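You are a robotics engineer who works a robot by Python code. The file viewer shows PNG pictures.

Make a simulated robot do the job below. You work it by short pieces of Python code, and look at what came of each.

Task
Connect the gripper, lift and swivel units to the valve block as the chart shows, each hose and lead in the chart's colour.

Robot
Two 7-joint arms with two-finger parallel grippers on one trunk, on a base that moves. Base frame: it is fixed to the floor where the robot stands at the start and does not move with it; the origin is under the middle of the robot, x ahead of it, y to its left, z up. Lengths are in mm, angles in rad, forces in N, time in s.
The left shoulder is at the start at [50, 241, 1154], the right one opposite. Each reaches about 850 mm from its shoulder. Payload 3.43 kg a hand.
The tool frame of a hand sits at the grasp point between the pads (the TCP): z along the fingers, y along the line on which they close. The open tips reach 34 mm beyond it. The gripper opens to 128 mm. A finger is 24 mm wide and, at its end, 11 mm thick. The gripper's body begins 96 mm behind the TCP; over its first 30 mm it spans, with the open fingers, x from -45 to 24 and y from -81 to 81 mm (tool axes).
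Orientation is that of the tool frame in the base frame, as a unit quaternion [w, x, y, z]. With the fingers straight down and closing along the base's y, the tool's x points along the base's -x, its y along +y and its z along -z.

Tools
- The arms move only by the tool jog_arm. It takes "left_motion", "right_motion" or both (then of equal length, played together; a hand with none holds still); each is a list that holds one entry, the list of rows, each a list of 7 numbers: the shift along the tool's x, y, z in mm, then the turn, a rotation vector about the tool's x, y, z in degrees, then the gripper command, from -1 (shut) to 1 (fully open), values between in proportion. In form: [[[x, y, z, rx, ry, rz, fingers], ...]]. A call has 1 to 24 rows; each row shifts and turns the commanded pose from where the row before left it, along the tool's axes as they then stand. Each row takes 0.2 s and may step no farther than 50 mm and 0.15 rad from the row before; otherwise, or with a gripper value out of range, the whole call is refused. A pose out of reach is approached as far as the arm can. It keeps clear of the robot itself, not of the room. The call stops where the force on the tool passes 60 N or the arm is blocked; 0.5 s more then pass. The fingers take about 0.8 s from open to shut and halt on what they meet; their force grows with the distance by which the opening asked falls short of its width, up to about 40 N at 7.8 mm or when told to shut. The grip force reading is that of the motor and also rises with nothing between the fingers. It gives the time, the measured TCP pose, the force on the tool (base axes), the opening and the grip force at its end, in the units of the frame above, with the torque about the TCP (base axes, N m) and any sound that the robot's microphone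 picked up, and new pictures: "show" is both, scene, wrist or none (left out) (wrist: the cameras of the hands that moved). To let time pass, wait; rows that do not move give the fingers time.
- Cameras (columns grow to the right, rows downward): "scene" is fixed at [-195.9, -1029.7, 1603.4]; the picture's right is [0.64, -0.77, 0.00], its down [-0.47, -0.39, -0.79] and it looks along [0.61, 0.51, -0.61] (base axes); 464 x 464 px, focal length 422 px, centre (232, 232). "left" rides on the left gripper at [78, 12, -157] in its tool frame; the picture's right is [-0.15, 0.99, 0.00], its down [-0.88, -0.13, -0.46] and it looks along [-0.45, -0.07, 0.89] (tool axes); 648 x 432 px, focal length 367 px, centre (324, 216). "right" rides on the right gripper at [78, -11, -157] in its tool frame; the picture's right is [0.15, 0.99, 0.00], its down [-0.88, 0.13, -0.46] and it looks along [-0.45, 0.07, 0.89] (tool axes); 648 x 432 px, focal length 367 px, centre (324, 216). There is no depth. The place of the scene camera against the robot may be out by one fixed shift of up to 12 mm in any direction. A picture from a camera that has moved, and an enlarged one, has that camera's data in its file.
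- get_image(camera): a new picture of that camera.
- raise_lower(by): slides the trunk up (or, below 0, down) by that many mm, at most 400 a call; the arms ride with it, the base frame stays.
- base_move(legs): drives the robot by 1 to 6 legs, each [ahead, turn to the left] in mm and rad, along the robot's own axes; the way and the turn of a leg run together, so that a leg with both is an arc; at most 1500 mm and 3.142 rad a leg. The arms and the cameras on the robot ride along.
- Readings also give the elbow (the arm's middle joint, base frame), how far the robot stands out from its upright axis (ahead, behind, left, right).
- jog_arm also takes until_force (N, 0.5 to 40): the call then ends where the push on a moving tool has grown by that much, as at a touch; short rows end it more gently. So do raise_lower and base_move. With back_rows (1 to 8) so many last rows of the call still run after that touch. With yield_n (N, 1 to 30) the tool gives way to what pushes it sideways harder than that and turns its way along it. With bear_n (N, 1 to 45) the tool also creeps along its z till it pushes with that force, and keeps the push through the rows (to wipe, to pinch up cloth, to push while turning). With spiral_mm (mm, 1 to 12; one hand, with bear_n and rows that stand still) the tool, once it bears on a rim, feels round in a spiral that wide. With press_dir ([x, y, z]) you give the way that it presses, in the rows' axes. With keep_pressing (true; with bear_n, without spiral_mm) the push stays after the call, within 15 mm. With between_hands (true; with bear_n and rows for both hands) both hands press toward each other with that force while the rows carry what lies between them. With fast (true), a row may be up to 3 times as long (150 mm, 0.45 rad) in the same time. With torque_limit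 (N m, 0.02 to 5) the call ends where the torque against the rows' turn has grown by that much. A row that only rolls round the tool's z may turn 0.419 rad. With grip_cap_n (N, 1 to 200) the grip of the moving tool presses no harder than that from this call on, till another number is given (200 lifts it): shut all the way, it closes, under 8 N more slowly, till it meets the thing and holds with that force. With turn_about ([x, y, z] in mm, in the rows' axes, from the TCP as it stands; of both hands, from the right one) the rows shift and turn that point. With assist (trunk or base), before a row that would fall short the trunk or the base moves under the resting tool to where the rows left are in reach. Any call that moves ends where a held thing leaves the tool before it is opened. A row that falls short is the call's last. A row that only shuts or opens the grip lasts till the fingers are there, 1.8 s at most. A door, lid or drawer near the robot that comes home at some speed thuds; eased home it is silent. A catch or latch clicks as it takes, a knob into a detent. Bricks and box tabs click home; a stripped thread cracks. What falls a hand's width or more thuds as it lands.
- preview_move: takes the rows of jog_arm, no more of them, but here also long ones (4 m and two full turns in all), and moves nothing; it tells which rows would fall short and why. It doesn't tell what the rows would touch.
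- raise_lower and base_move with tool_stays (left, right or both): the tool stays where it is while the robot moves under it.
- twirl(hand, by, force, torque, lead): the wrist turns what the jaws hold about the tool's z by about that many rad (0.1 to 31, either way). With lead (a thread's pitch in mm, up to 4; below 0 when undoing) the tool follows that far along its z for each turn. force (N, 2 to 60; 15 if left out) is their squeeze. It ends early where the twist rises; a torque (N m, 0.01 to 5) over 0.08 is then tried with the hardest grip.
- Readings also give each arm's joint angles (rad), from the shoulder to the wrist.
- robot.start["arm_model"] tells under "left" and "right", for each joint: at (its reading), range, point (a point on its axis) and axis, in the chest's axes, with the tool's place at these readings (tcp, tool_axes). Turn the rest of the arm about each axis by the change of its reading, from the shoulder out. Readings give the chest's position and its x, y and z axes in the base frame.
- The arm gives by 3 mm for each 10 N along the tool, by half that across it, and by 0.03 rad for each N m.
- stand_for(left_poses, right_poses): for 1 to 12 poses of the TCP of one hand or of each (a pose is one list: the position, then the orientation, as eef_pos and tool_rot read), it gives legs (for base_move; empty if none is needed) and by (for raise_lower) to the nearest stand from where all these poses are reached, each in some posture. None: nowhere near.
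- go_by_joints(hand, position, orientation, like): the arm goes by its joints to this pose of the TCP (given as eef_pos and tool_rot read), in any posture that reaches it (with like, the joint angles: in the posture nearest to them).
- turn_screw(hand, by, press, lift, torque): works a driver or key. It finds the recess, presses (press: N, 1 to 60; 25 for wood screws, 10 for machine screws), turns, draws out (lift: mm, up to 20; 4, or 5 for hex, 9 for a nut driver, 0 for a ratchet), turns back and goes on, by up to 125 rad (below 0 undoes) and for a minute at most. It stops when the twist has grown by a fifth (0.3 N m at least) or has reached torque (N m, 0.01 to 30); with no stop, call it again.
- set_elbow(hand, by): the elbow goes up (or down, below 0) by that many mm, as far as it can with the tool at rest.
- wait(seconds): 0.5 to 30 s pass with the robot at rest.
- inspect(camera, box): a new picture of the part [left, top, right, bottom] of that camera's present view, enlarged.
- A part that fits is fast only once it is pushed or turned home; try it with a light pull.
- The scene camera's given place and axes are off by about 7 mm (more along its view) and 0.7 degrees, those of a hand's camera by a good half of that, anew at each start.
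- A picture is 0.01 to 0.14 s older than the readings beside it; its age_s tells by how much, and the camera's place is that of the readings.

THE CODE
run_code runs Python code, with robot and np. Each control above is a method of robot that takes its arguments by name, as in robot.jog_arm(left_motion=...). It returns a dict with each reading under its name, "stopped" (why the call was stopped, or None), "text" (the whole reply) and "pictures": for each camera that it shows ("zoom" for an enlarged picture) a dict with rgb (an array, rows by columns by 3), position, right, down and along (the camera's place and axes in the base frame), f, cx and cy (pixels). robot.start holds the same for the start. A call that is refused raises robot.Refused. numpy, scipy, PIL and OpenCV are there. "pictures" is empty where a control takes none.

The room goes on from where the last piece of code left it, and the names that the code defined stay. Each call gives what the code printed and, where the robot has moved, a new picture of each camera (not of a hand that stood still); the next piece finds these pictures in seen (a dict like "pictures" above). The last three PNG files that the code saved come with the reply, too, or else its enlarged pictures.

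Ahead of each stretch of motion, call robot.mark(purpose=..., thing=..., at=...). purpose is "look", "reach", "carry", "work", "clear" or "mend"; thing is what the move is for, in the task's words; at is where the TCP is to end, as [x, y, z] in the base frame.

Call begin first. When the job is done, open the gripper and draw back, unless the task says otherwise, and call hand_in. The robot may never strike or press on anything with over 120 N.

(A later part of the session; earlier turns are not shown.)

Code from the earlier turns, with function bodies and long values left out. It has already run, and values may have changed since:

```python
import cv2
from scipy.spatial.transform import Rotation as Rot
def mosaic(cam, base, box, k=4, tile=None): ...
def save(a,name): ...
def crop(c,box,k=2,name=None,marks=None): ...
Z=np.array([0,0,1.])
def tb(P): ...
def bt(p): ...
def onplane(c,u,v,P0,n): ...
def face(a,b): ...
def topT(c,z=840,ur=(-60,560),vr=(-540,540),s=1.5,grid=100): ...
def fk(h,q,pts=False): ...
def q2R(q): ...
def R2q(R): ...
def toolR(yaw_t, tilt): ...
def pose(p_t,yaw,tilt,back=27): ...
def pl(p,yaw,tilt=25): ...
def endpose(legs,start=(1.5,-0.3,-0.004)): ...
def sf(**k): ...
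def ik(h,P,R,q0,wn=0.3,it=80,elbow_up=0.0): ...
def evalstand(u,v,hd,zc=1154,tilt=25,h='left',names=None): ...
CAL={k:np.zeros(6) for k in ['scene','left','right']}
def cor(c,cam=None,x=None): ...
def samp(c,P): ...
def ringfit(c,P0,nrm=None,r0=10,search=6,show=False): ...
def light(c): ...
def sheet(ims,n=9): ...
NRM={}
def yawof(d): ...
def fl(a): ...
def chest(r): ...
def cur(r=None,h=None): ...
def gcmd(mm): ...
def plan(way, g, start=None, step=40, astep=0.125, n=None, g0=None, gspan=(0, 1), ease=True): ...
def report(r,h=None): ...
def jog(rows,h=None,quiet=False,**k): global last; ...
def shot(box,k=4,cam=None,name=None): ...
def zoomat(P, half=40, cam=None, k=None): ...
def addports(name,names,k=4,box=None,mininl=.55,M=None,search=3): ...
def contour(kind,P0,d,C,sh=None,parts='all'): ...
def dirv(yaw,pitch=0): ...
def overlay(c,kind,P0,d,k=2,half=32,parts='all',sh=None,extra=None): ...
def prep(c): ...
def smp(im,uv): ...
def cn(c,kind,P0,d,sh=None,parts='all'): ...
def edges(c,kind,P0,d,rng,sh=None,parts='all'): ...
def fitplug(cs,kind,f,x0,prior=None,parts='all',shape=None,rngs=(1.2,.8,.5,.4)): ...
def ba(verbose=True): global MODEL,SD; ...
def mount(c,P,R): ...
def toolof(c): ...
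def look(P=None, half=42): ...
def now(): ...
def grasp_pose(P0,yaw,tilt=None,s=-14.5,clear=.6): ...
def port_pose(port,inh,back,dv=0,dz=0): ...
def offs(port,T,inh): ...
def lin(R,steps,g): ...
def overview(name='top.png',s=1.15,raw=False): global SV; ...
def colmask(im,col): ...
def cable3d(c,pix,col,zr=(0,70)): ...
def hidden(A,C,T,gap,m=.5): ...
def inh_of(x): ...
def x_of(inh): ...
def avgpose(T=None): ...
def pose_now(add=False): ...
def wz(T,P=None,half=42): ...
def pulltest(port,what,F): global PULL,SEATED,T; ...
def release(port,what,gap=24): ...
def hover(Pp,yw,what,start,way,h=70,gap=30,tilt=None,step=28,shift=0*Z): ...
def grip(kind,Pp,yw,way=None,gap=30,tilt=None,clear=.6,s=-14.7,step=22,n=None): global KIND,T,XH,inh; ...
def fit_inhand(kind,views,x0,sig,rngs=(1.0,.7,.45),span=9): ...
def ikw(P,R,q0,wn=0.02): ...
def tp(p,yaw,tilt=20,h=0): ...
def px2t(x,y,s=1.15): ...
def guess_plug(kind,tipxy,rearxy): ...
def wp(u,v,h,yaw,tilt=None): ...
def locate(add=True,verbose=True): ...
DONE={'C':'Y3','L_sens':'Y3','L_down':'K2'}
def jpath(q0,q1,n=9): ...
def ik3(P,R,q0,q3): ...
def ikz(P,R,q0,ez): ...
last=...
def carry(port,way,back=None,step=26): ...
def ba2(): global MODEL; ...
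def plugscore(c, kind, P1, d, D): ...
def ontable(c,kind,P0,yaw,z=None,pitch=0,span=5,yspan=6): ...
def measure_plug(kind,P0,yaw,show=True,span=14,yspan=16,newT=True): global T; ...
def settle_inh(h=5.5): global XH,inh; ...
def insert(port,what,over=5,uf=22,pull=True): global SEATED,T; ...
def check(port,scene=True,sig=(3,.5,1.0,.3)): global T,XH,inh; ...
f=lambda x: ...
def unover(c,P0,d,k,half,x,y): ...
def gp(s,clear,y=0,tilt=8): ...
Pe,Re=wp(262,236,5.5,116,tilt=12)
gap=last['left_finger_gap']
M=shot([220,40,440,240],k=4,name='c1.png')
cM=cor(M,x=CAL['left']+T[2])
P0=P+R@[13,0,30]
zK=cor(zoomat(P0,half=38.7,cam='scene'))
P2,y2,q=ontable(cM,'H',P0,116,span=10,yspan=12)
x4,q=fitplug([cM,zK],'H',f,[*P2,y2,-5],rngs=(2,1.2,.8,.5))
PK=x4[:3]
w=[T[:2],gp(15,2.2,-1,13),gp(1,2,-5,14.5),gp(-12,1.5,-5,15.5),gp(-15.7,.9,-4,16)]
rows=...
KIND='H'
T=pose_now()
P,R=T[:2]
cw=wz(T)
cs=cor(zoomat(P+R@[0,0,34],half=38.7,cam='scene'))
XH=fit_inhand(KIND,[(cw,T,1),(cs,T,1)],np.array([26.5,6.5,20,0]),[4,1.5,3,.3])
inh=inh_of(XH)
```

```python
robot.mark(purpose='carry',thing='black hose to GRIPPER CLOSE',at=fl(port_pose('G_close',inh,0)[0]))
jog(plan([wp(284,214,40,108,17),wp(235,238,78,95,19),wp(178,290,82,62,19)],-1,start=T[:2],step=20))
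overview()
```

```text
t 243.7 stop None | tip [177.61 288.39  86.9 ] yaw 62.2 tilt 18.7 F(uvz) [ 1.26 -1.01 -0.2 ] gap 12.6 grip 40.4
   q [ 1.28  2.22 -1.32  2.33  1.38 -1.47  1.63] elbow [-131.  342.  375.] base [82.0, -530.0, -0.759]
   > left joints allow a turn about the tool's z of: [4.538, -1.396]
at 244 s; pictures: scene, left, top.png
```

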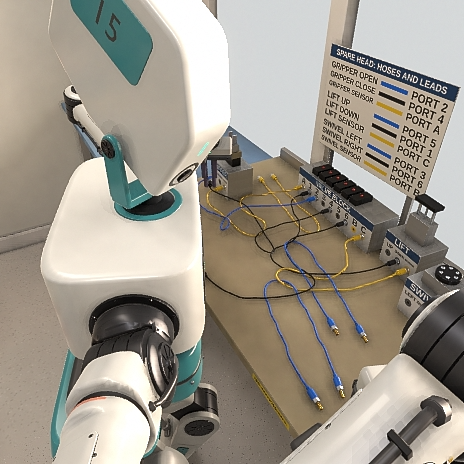

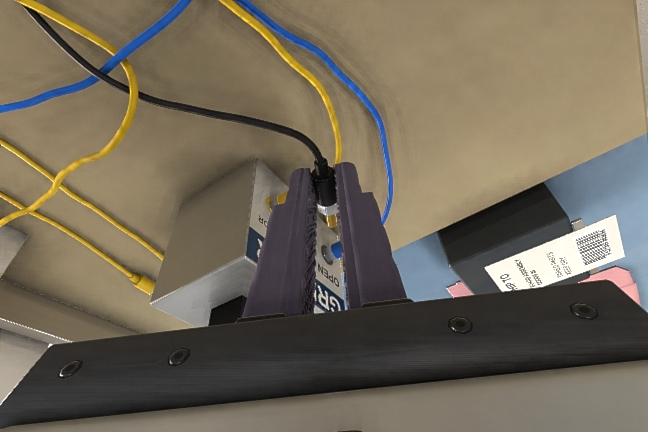

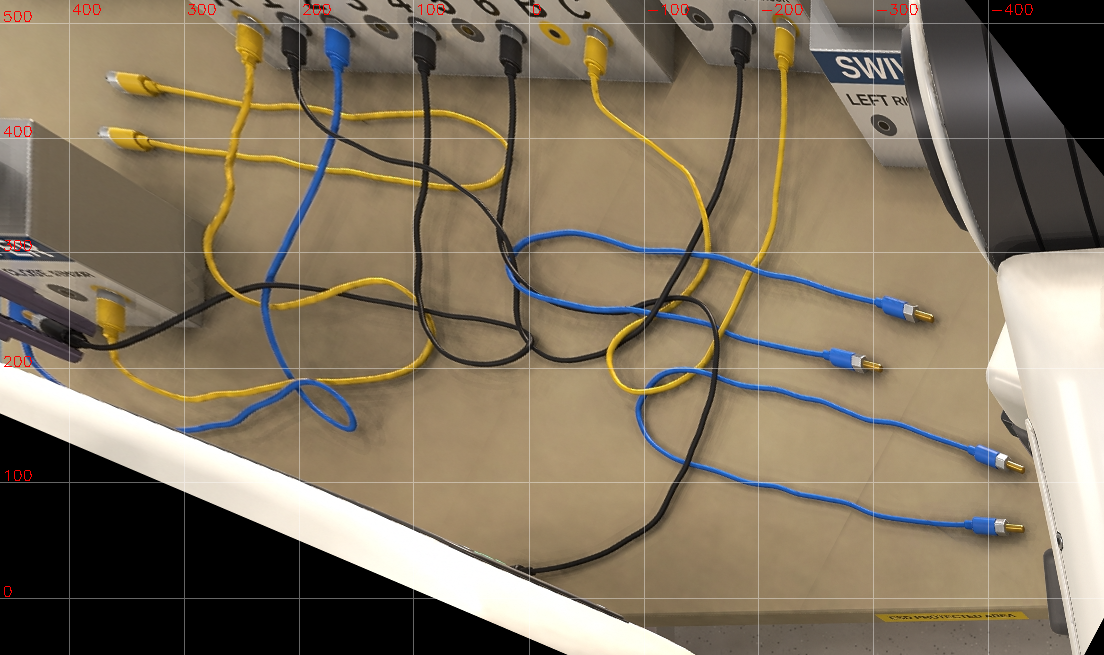

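```python
T=avgpose()
carry('G_close',[wp(180,332,76,25,19),wp(194,350,56,2,19)],step=18)
check('G_close')
```

```text
t 246.6 stop None | tip [201.28 354.24  42.79] yaw -1.9 tilt 19.2 F(uvz) [ 0.88 -1.69 -0.4 ] gap 12.6 grip 40.0
   q [ 1.46  2.36 -1.63  1.96  1.62 -1.08 -0.07] elbow [-187.  331.  344.] base [82.0, -530.0, -0.759]
   > left joints allow a turn about the tool's z of: [2.793, -2.967]
rings [] corr [0. 0. 0.] [0. 0. 0.] None
in hand before [27.45  6.64 19.27  0.02] now [27.81  5.99 19.03  0.01]
offset [-22.84   1.79  -0.1 ] [-0.25  0.25]
at 247 s; pictures: scene, left, c1.png
```

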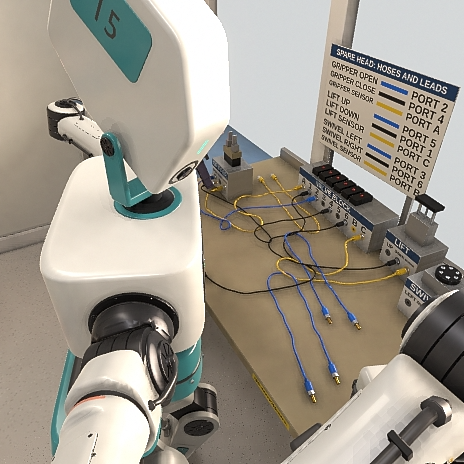

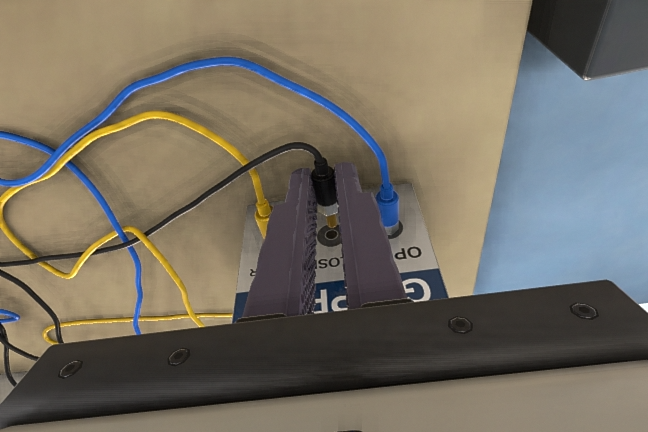

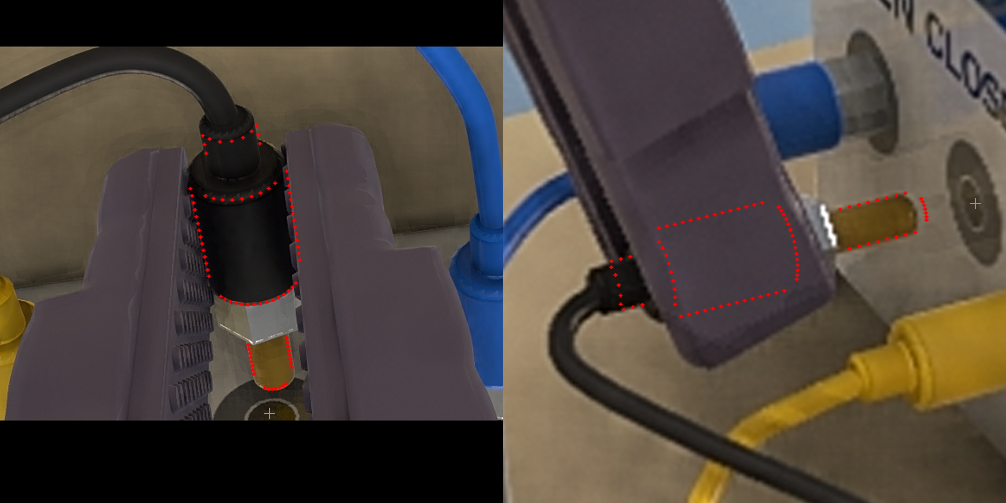

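```python
n=NRM['G_close'];T=(T[0]-np.cross(Z,n)*.6-n*.9+Z*.1,T[1],T[2])
insert('G_close','black hose in GRIPPER CLOSE')
if SEATED: DONE['G_close']='K3'
overview()
```

```text
t 250.0 stop None | tip [224.37 350.3   42.11] yaw -1.9 tilt 18.3 F(uvz) [-8.49 -1.63  1.9 ] gap 12.6 grip 39.9
   q [ 1.44  2.27 -1.61  1.92  1.61 -1.09 -0.01] elbow [-158.  337.  345.] base [82.0, -530.0, -0.759]
   > left joints allow a turn about the tool's z of: [2.967, -2.967]
   > heard: snap
rings [] corr [0. 0. 0.] [0. 0. 0.] None
pushed: offset [ 1.    0.01 -0.64] [-0.24 -0.84] F -8.4
rings [] corr [0. 0. 0.] [0. 0. 0.] None
pulled: offset [ 0.6  -0.07 -0.62] F 4.0 holds []
at 251 s; pictures: scene, left, top.png
```

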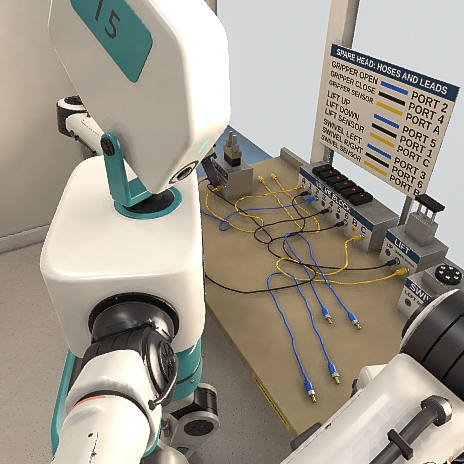

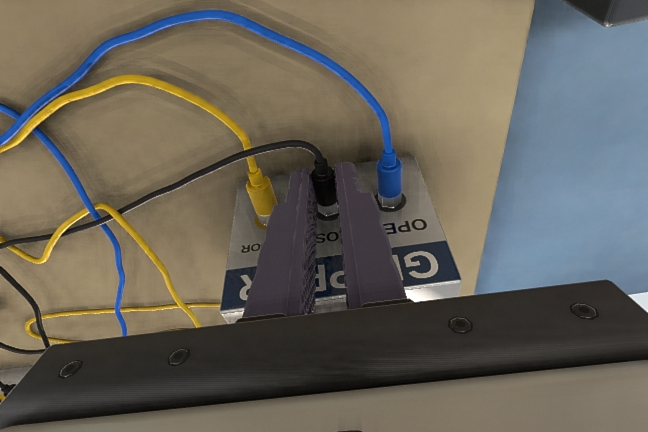

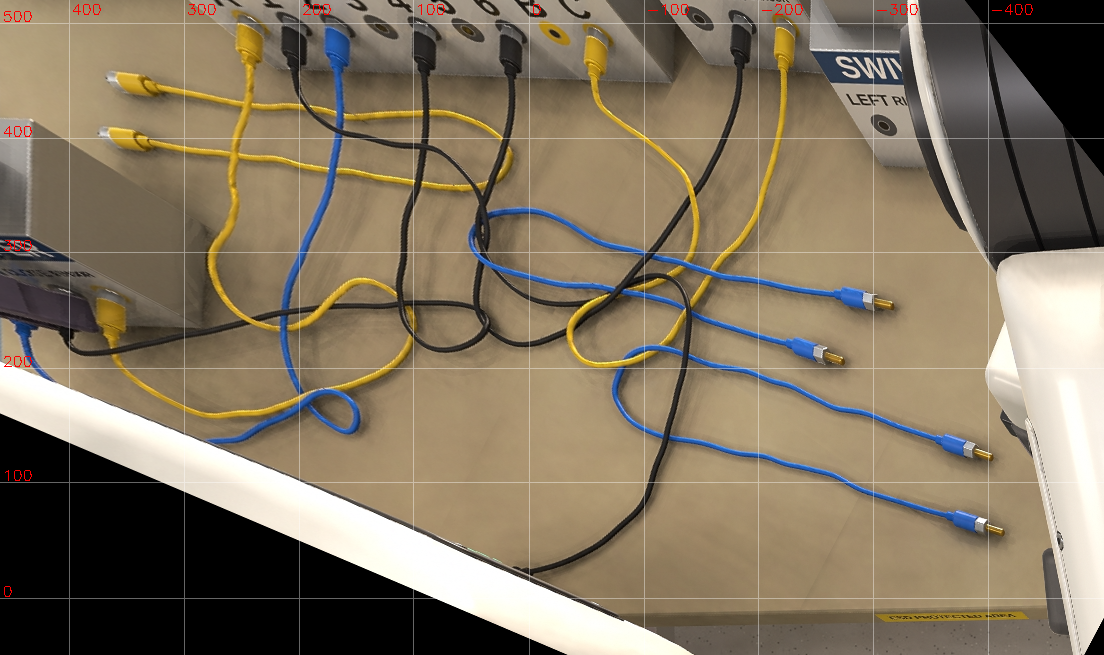

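```python
b=robot.get_image(camera='scene')['pictures']['scene']
MZ=mosaic('scene',b,[240,215,372,325],k=6)
save(cv2.resize(MZ['rgb'],None,fx=2,fy=2,interpolation=cv2.INTER_CUBIC),'c1.png')
```

```text
at 251 s; pictures: c1.png
```

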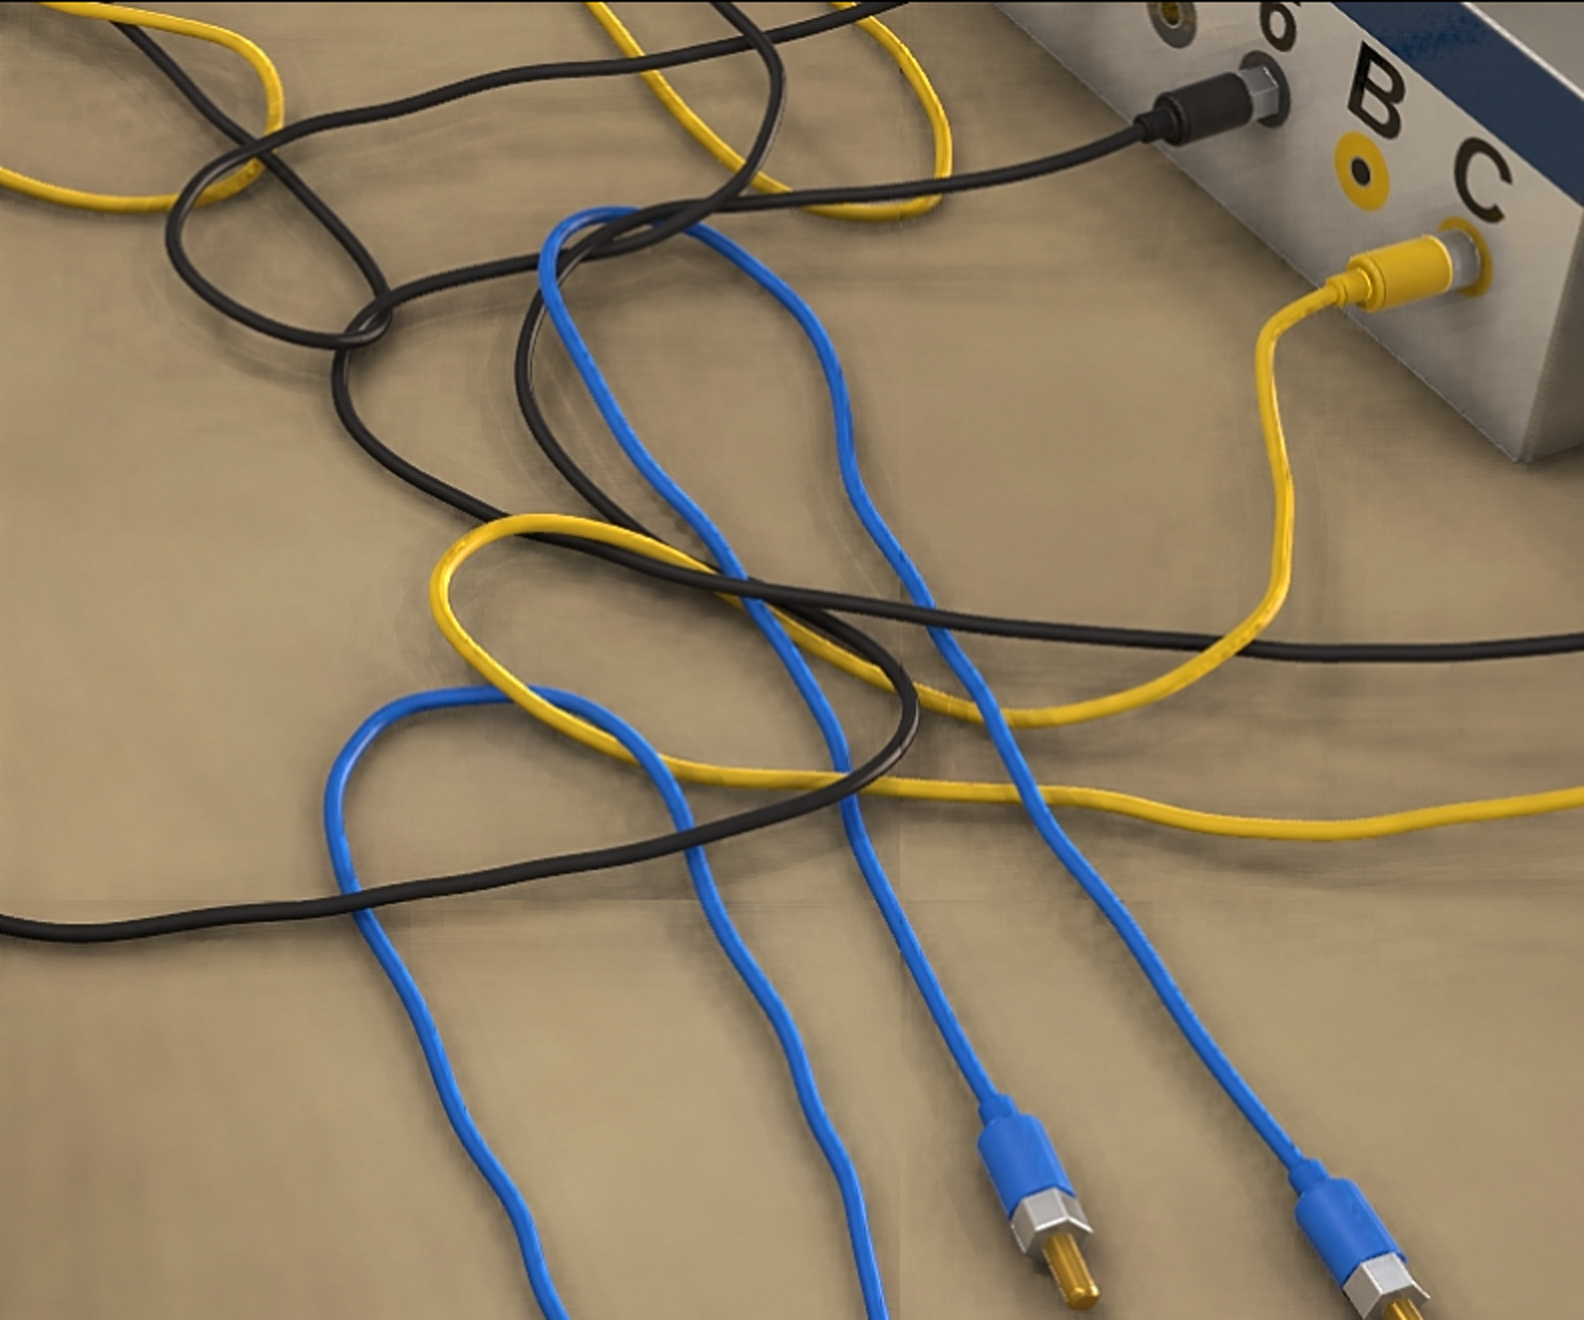

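```python
Pp,yw=guess_plug('H',(893,306),(833,294))
st,up=release('G_close','black hose in GRIPPER CLOSE',gap=21)
hover(Pp,yw,'blue hose for LIFT UP - PORT 5, first plug',st,[(up[0]-up[1][:,2]*8,up[1]),wp(200,250,118,-8),wp(235,-20,125,-45),wp(255,-200,100,-88)],h=66,step=45,gap=32)
Pp,yw,q=measure_plug('H',Pp,yw)
```

```text
scene: [ 257.94 -302.21   12.13] -102.0 1.22
t 256.7 stop None | tip [ 267.59 -265.52   75.73] yaw -101.9 tilt 20.4 F(uvz) [0.43 0.28 0.1 ] gap 31.3 grip 0.1
   q [ 1.32  0.68 -1.22  1.74  1.54 -1.46 -0.37] elbow [221. 112. 265.] base [82.0, -530.0, -0.759]
   > left joints allow a turn about the tool's z of: [2.618, -3.316]
rings ['S_left', 'S_right', 'S_sens'] corr [ 0.34 -0.61 -0.33] [ 0.02  0.05 -0.02] rms px 0.12
plug [ 257.18 -302.3    12.13] yaw -101.9 q 1.39
at 257 s; pictures: scene, left, c3.png
```

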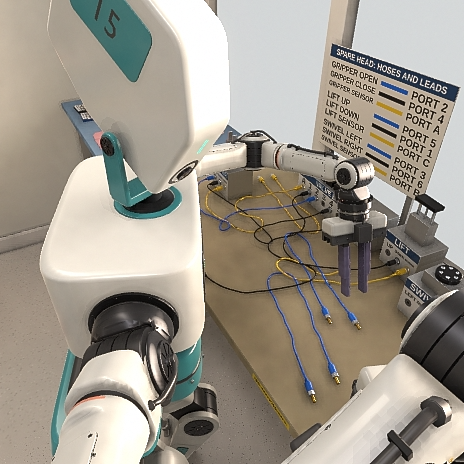

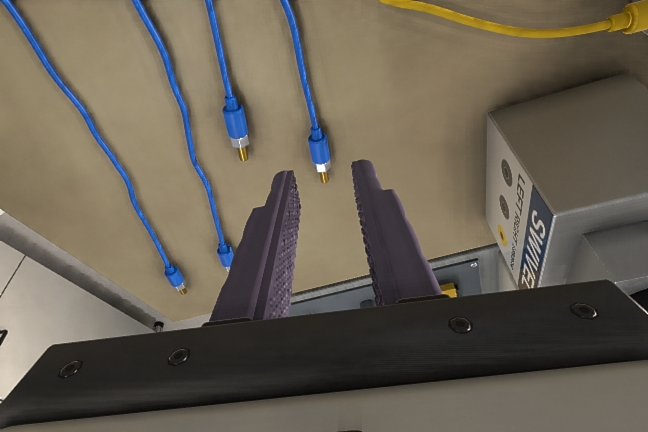

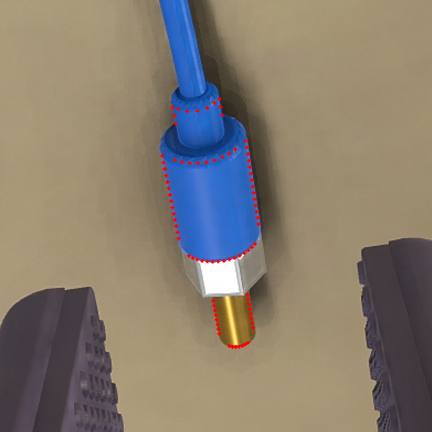

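```python
grip('H',Pp,yw,gap=32,clear=.6,s=-14.8)
Fz=last['left_force'][2]
assert Fz<8 and 11.3<last['left_finger_gap']<13.5 and 24<XH[0]<30
settle_inh(5.5)
P,R=T[:2]
robot.mark(purpose='carry',thing='blue hose to LIFT UP',at=fl(port_pose('L_up',inh,0)[0]))
carry('L_up',[(P+Z*30,R),wp(292,-255,72,-82),wp(350,-210,82,-40),wp(402,-173,66,-9)],step=26)
check('L_up')
```

```text
t 258.8 stop None | tip [ 258.87 -287.83   11.03] yaw -101.6 tilt 19.9 F(uvz) [1.25 1.46 2.7 ] gap 12.5 grip 40.8
   q [ 1.22  0.61 -1.28  1.71  1.42 -1.36 -0.36] elbow [212.  94. 238.] base [82.0, -530.0, -0.759]
   > left joints allow a turn about the tool's z of: [2.618, -3.316]
rings ['S_left'] corr [ 1.74 -1.3  -0.58] [ 0.03  0.06 -0.02] rms px 0.08
in hand: expected [26.12  5.89 20.04 -0.1 ] fit [26.43  5.92 19.99  0.04] [-14.86   0.04  37.48]
[26.81  5.51 19.93  0.03]
t 262.9 stop None | tip [ 428.78 -172.36   44.65] yaw -4.9 tilt 20.5 F(uvz) [-0.47 -0.72  0.1 ] gap 12.5 grip 40.6
   q [ 1.31  0.66 -1.27  1.56  1.03 -1.56  1.13] elbow [218. 108. 260.] base [82.0, -530.0, -0.759]
   > left joints allow a turn about the tool's z of: [4.189, -2.793]
rings ['B', 'S_left'] corr [ 0.73 -0.61 -0.06] [ 0.03  0.06 -0.12] rms px 0.11
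in hand before [26.81  5.51 19.93  0.03] now [26.26  5.79 19.37 -0.06]
offset [-24.77  -0.9    1.28] [-0.33  1.25]
at 263 s; pictures: scene, left, c2.png, c1.png
```

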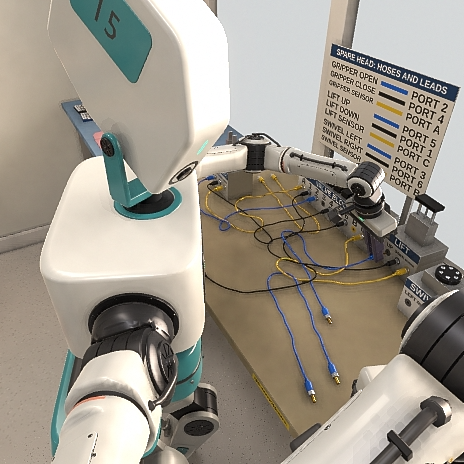

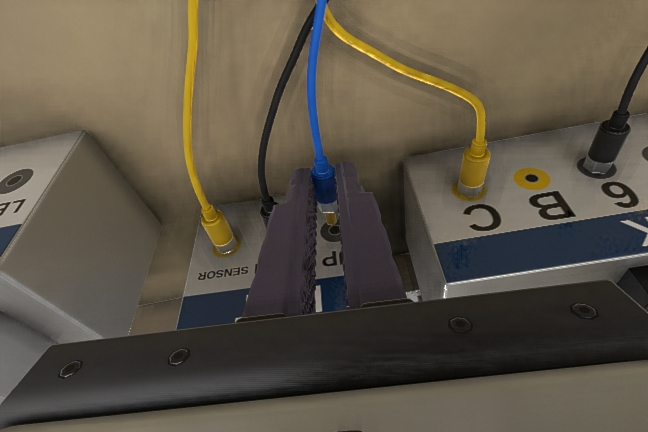

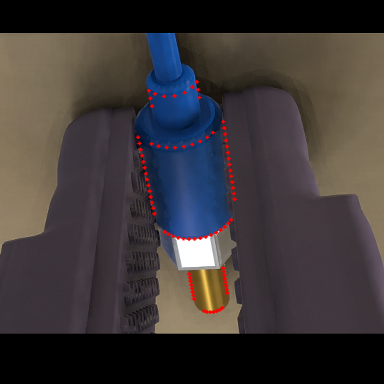

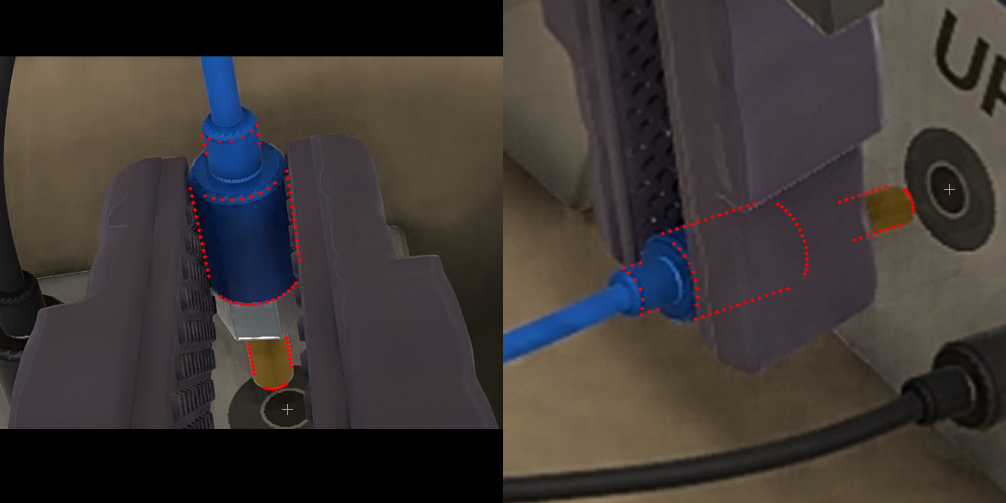

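```python
T=(T[0]-Z*.25,T[1],T[2])
insert('L_up','blue hose in LIFT UP')
if SEATED: DONE['L_up']='B2'
overview()
```

```text
t 266.1 stop None | tip [ 453.54 -174.11   45.83] yaw -4.4 tilt 18.4 F(uvz) [-12.33   2.66   3.1 ] gap 12.5 grip 40.3
   q [ 1.35  0.62 -1.28  1.4   1.09 -1.53  1.03] elbow [221.  95. 267.] base [82.0, -529.9, -0.759]
   > left joints allow a turn about the tool's z of: [4.014, -2.967]
   > heard: snap
rings ['B'] corr [ 0.19 -0.63 -0.2 ] [ 0.03  0.02 -0.01] rms px 0.05
pushed: offset [-1.09 -0.45  1.07] [ 0.16 -0.86] F -12.5
rings ['B'] corr [ 0.22 -0.37 -0.19] [ 0.02  0.02 -0.01] rms px 0.04
pulled: offset [-0.23  0.22  0.35] F 5.9 holds []
at 267 s; pictures: scene, left, top.png
```

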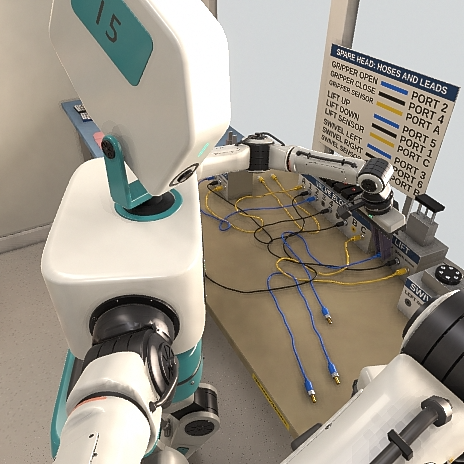

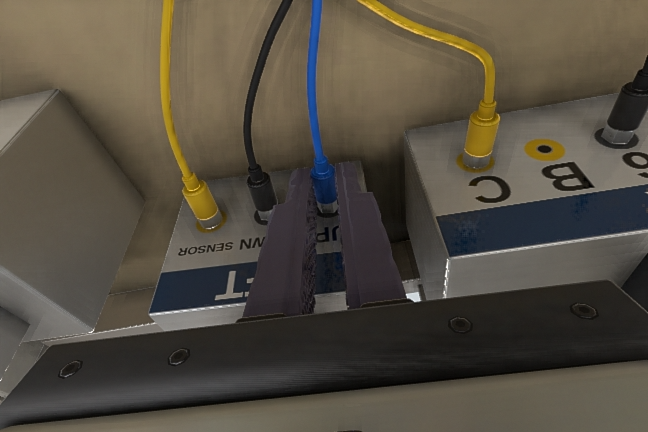

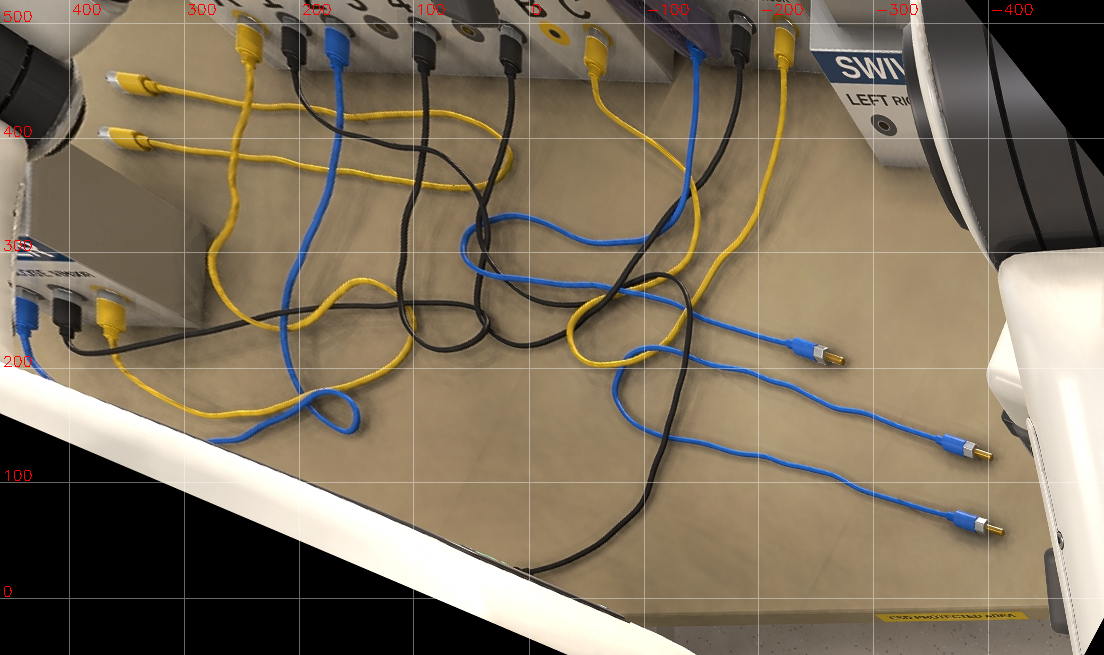

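```python
Pp,yw=guess_plug('H',(845,361),(786,343))
st,up=release('L_up','blue hose in LIFT UP',gap=22)
hover(Pp,yw,'blue hose for PORT 5, second plug',st,[(up[0]-up[1][:,2]*6,up[1]),wp(330,-205,100,-50)],h=66,step=35,gap=30)
Pp,yw,q=measure_plug('H',Pp,yw)
```

```text
scene: [ 210.74 -259.57   12.13] -107.6 1.34
t 272.3 stop None | tip [ 221.64 -224.69   73.73] yaw -107.6 tilt 19.9 F(uvz) [-0.73 -0.61  0.  ] gap 30.2 grip 0.1
   q [ 1.29  0.81 -1.19  1.96  1.59 -1.49 -0.39] elbow [205. 152. 261.] base [82.0, -530.0, -0.759]
   > left joints allow a turn about the tool's z of: [2.618, -3.316]
rings ['S_left', 'S_right', 'S_sens'] corr [ 0.35 -1.15 -0.51] [ 0.02  0.12 -0.04] rms px 0.23
plug [ 210.15 -259.22   12.13] yaw -108.4 q 1.38
at 272 s; pictures: scene, left, c3.png
```

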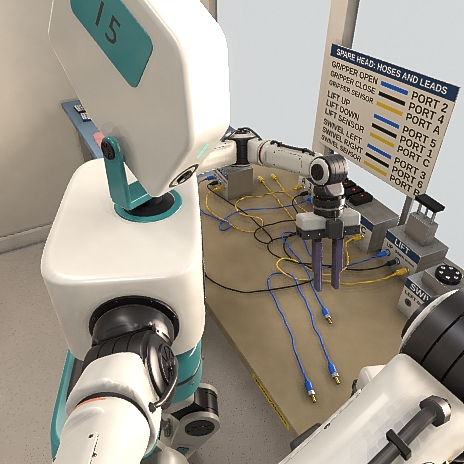

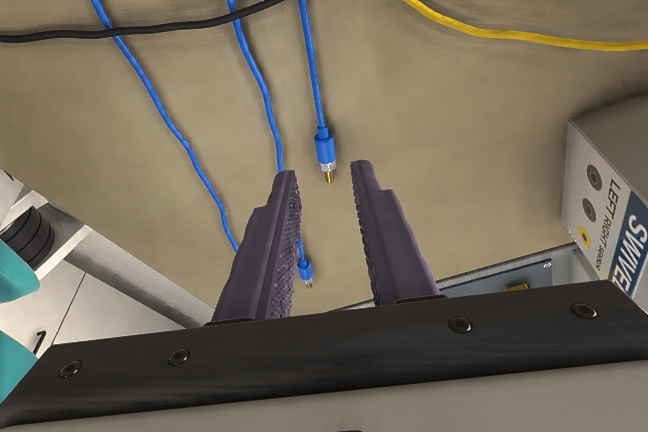

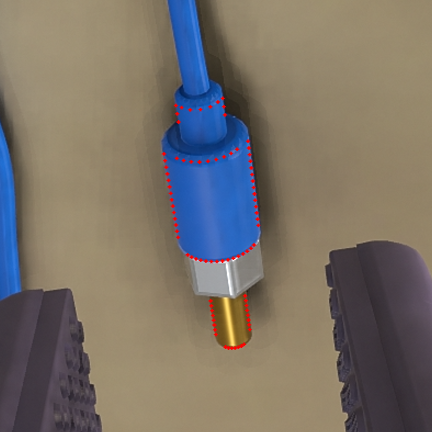

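```python
import inspect as _ins
print(tb(Pp),yw, DONE)
Pp,yw,q=measure_plug('H',Pp,yw,span=14,yspan=16)
print(tb(Pp),yw,q)
```

```text
[ 210.15 -259.22   12.13] -108.40902078819015 {'C': 'Y3', 'L_sens': 'Y3', 'L_down': 'K2', '6': 'K1', 'A': 'Y2', 'G_sens': 'Y2', '4': 'K3', 'G_open': 'B1', '2': 'B1', '1': 'K2', 'G_close': 'K3', 'L_up': 'B2'}
rings ['S_left', 'S_right', 'S_sens'] corr [ 0.41 -1.14 -0.44] [ 0.02  0.11 -0.05] rms px 0.19
plug [ 210.18 -259.23   12.13] yaw -108.4 q 1.39
[ 210.18 -259.23   12.13] -108.4322543026186 1.3862992977039155
at 272 s; pictures: c3.png
```

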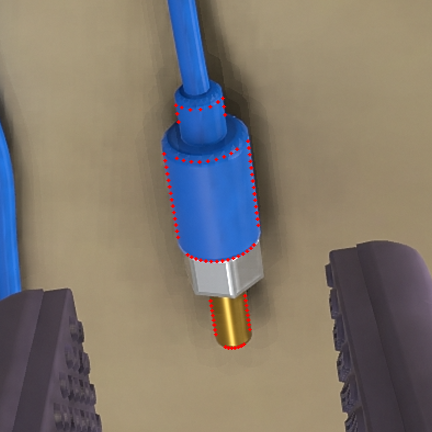

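```python
grip('H',Pp,yw,gap=30,clear=.6,s=-14.8)
settle_inh(5.5)
overview()
```

```text
t 274.5 stop None | tip [ 214.18 -246.36   11.76] yaw -108.4 tilt 20.0 F(uvz) [ 1.95 -0.31  2.6 ] gap 12.3 grip 40.0
   q [ 1.18  0.74 -1.26  1.92  1.45 -1.38 -0.4 ] elbow [204. 136. 228.] base [82.0, -530.0, -0.759]
   > left joints allow a turn about the tool's z of: [2.618, -3.665]
in hand: expected [24.44  4.52 20.08 -0.1 ] fit [27.33  4.57 20.07  0.  ] [-15.24   0.    39.09]
[26.38  5.51 20.07  0.07]
at 275 s; pictures: scene, left, c2.png, top.png
```

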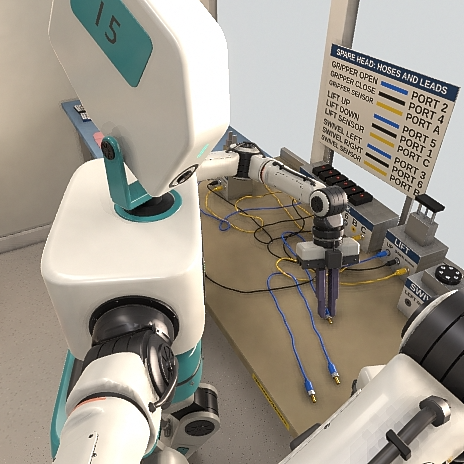

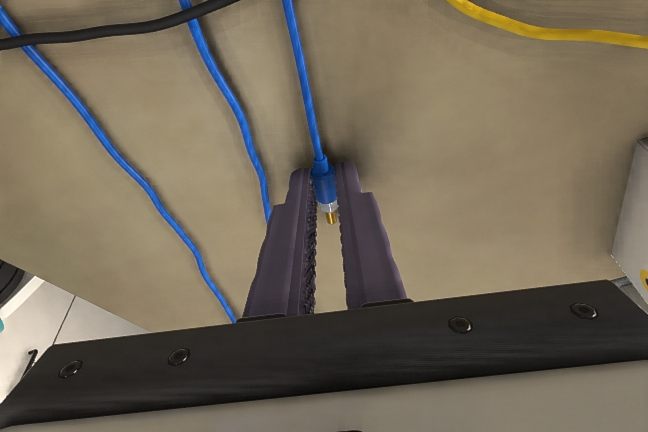

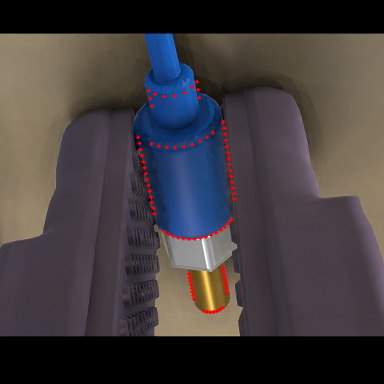

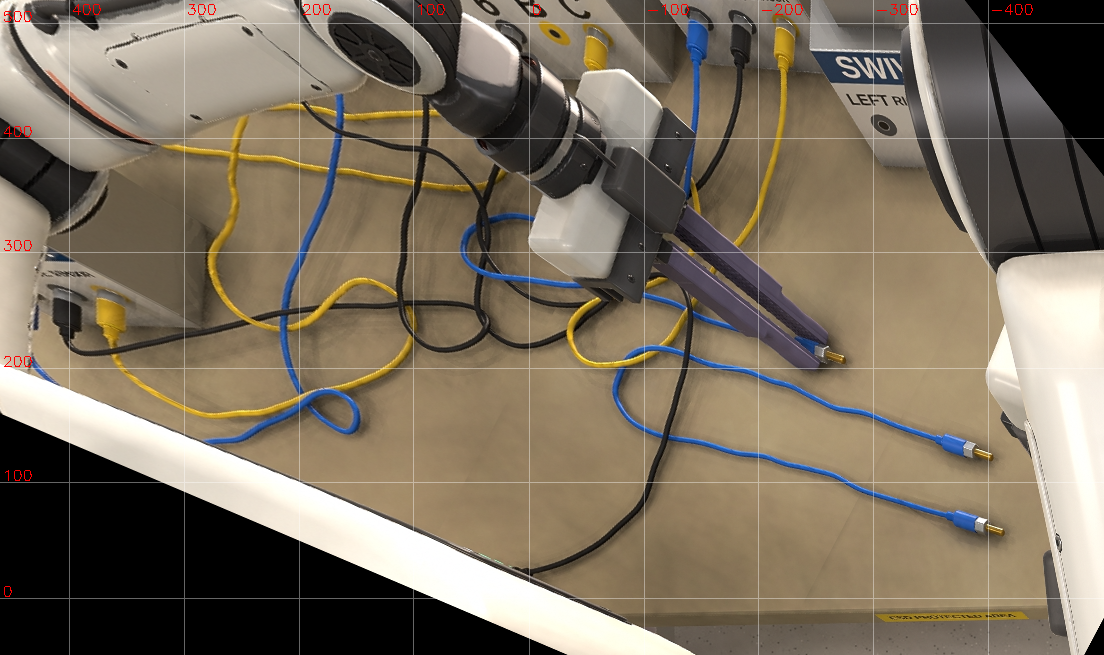

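```python
robot.mark(purpose='carry',thing='blue LIFT UP hose plug to port 5',at=fl(port_pose('5',inh,0)[0]))
way=[wp(232,-228,58,-88),wp(295,-140,100,-42),wp(350,-55,98,5)]
rows=plan(way,-1,start=T[:2],step=26)
print(len(rows),robot.preview_move(left_motion=[rows])['text'][:200])
r=jog(rows)
T=pose_now();overview()
```

```text
18 every row is in reach
t 278.7 stop None | tip [350.3  -55.53 101.95] yaw 4.9 tilt 20.0 F(uvz) [0.6  0.67 0.7 ] gap 12.2 grip 40.1
   q [ 1.32  1.04 -1.14  2.04  1.2  -1.75  1.35] elbow [171. 215. 285.] base [82.0, -530.0, -0.759]
   > left joints allow a turn about the tool's z of: [4.363, -1.745]
rings ['3', '5', 'B'] corr [0.47 0.12 0.86] [-0.01  0.01  0.01] rms px 0.24
at 279 s; pictures: scene, left, top.png
```

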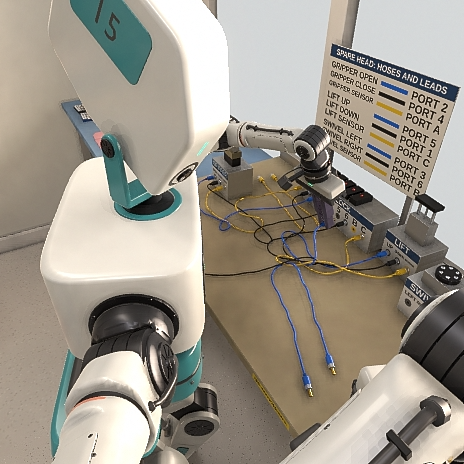

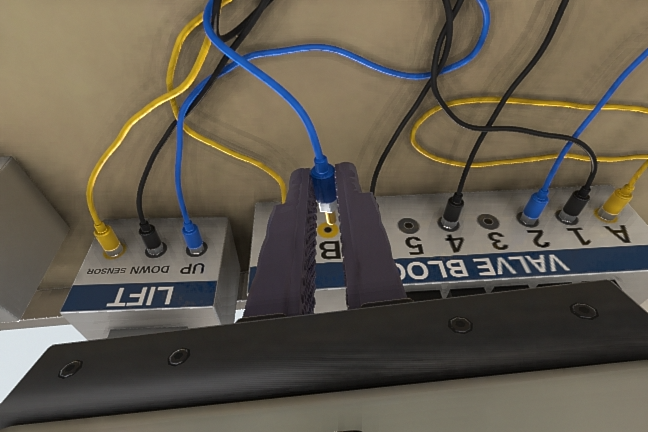

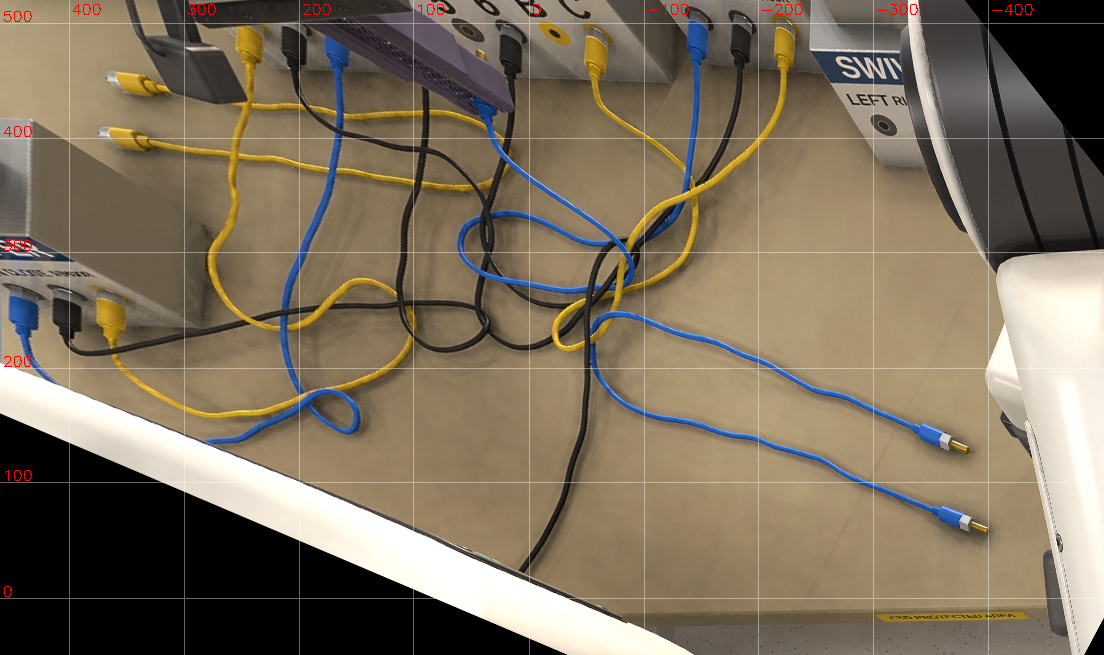

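```python
carry('5',[wp(392,8,72,8)],step=24)
check('5')
```

```text
t 280.8 stop None | tip [420.43  19.54  43.4 ] yaw -2.2 tilt 19.8 F(uvz) [ 0.8  -0.65  0.6 ] gap 12.2 grip 40.1
   q [ 1.17  1.2  -1.15  1.81  1.17 -1.44  0.93] elbow [140. 254. 280.] base [82.0, -530.0, -0.759]
   > left joints allow a turn about the tool's z of: [3.84, -2.094]
rings ['3', 'B'] corr [ 1.02 -0.61  0.75] [ 0.03  0.04 -0.05] rms px 0.17
in hand before [26.38  5.51 20.07  0.07] now [25.77  5.9  19.97 -0.15]
offset [-24.33   1.07  -0.32] [ 0.04 -0.3 ]
at 281 s; pictures: scene, left, c1.png
```

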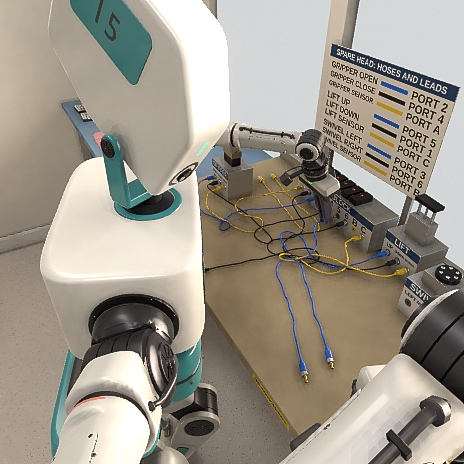

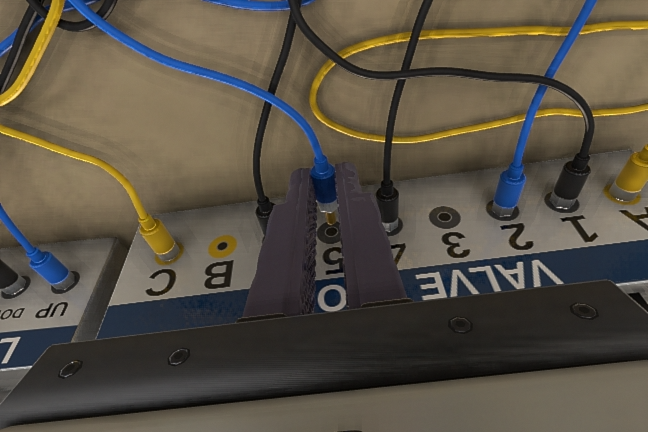

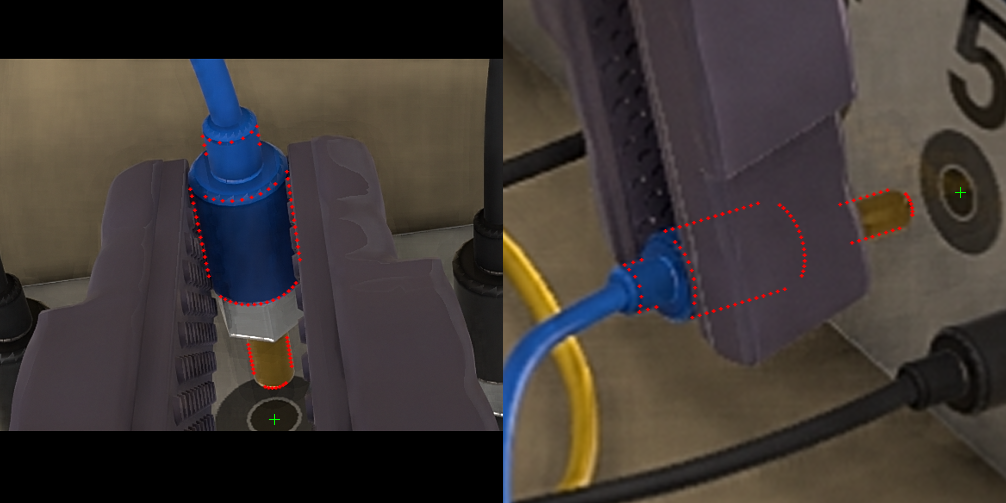

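```python
insert('5','blue LIFT UP hose plug in port 5')
if SEATED: DONE['5']='B2'
print(SEATED)
overview()
```

```text
t 284.3 stop None | tip [443.77  17.98  45.13] yaw -1.9 tilt 19.4 F(uvz) [-9.39  1.46  2.2 ] gap 12.2 grip 40.2
   q [ 1.23  1.15 -1.19  1.69  1.18 -1.44  0.87] elbow [154. 242. 275.] base [82.0, -530.0, -0.759]
   > left joints allow a turn about the tool's z of: [3.84, -2.094]
   > heard: snap
rings ['3', 'B'] corr [-0.14 -1.09  0.12] [ 0.04 -0.01  0.  ] rms px 0.04
pushed: offset [-0.09 -0.2   0.09] [ 0.28 -0.5 ] F -9.4
rings ['3', 'B'] corr [0.65 0.18 0.84] [-0.01  0.03 -0.04] rms px 0.14
pulled: offset [-0.06 -0.16 -0.04] F 3.1 holds []
True
at 285 s; pictures: scene, left, top.png
```

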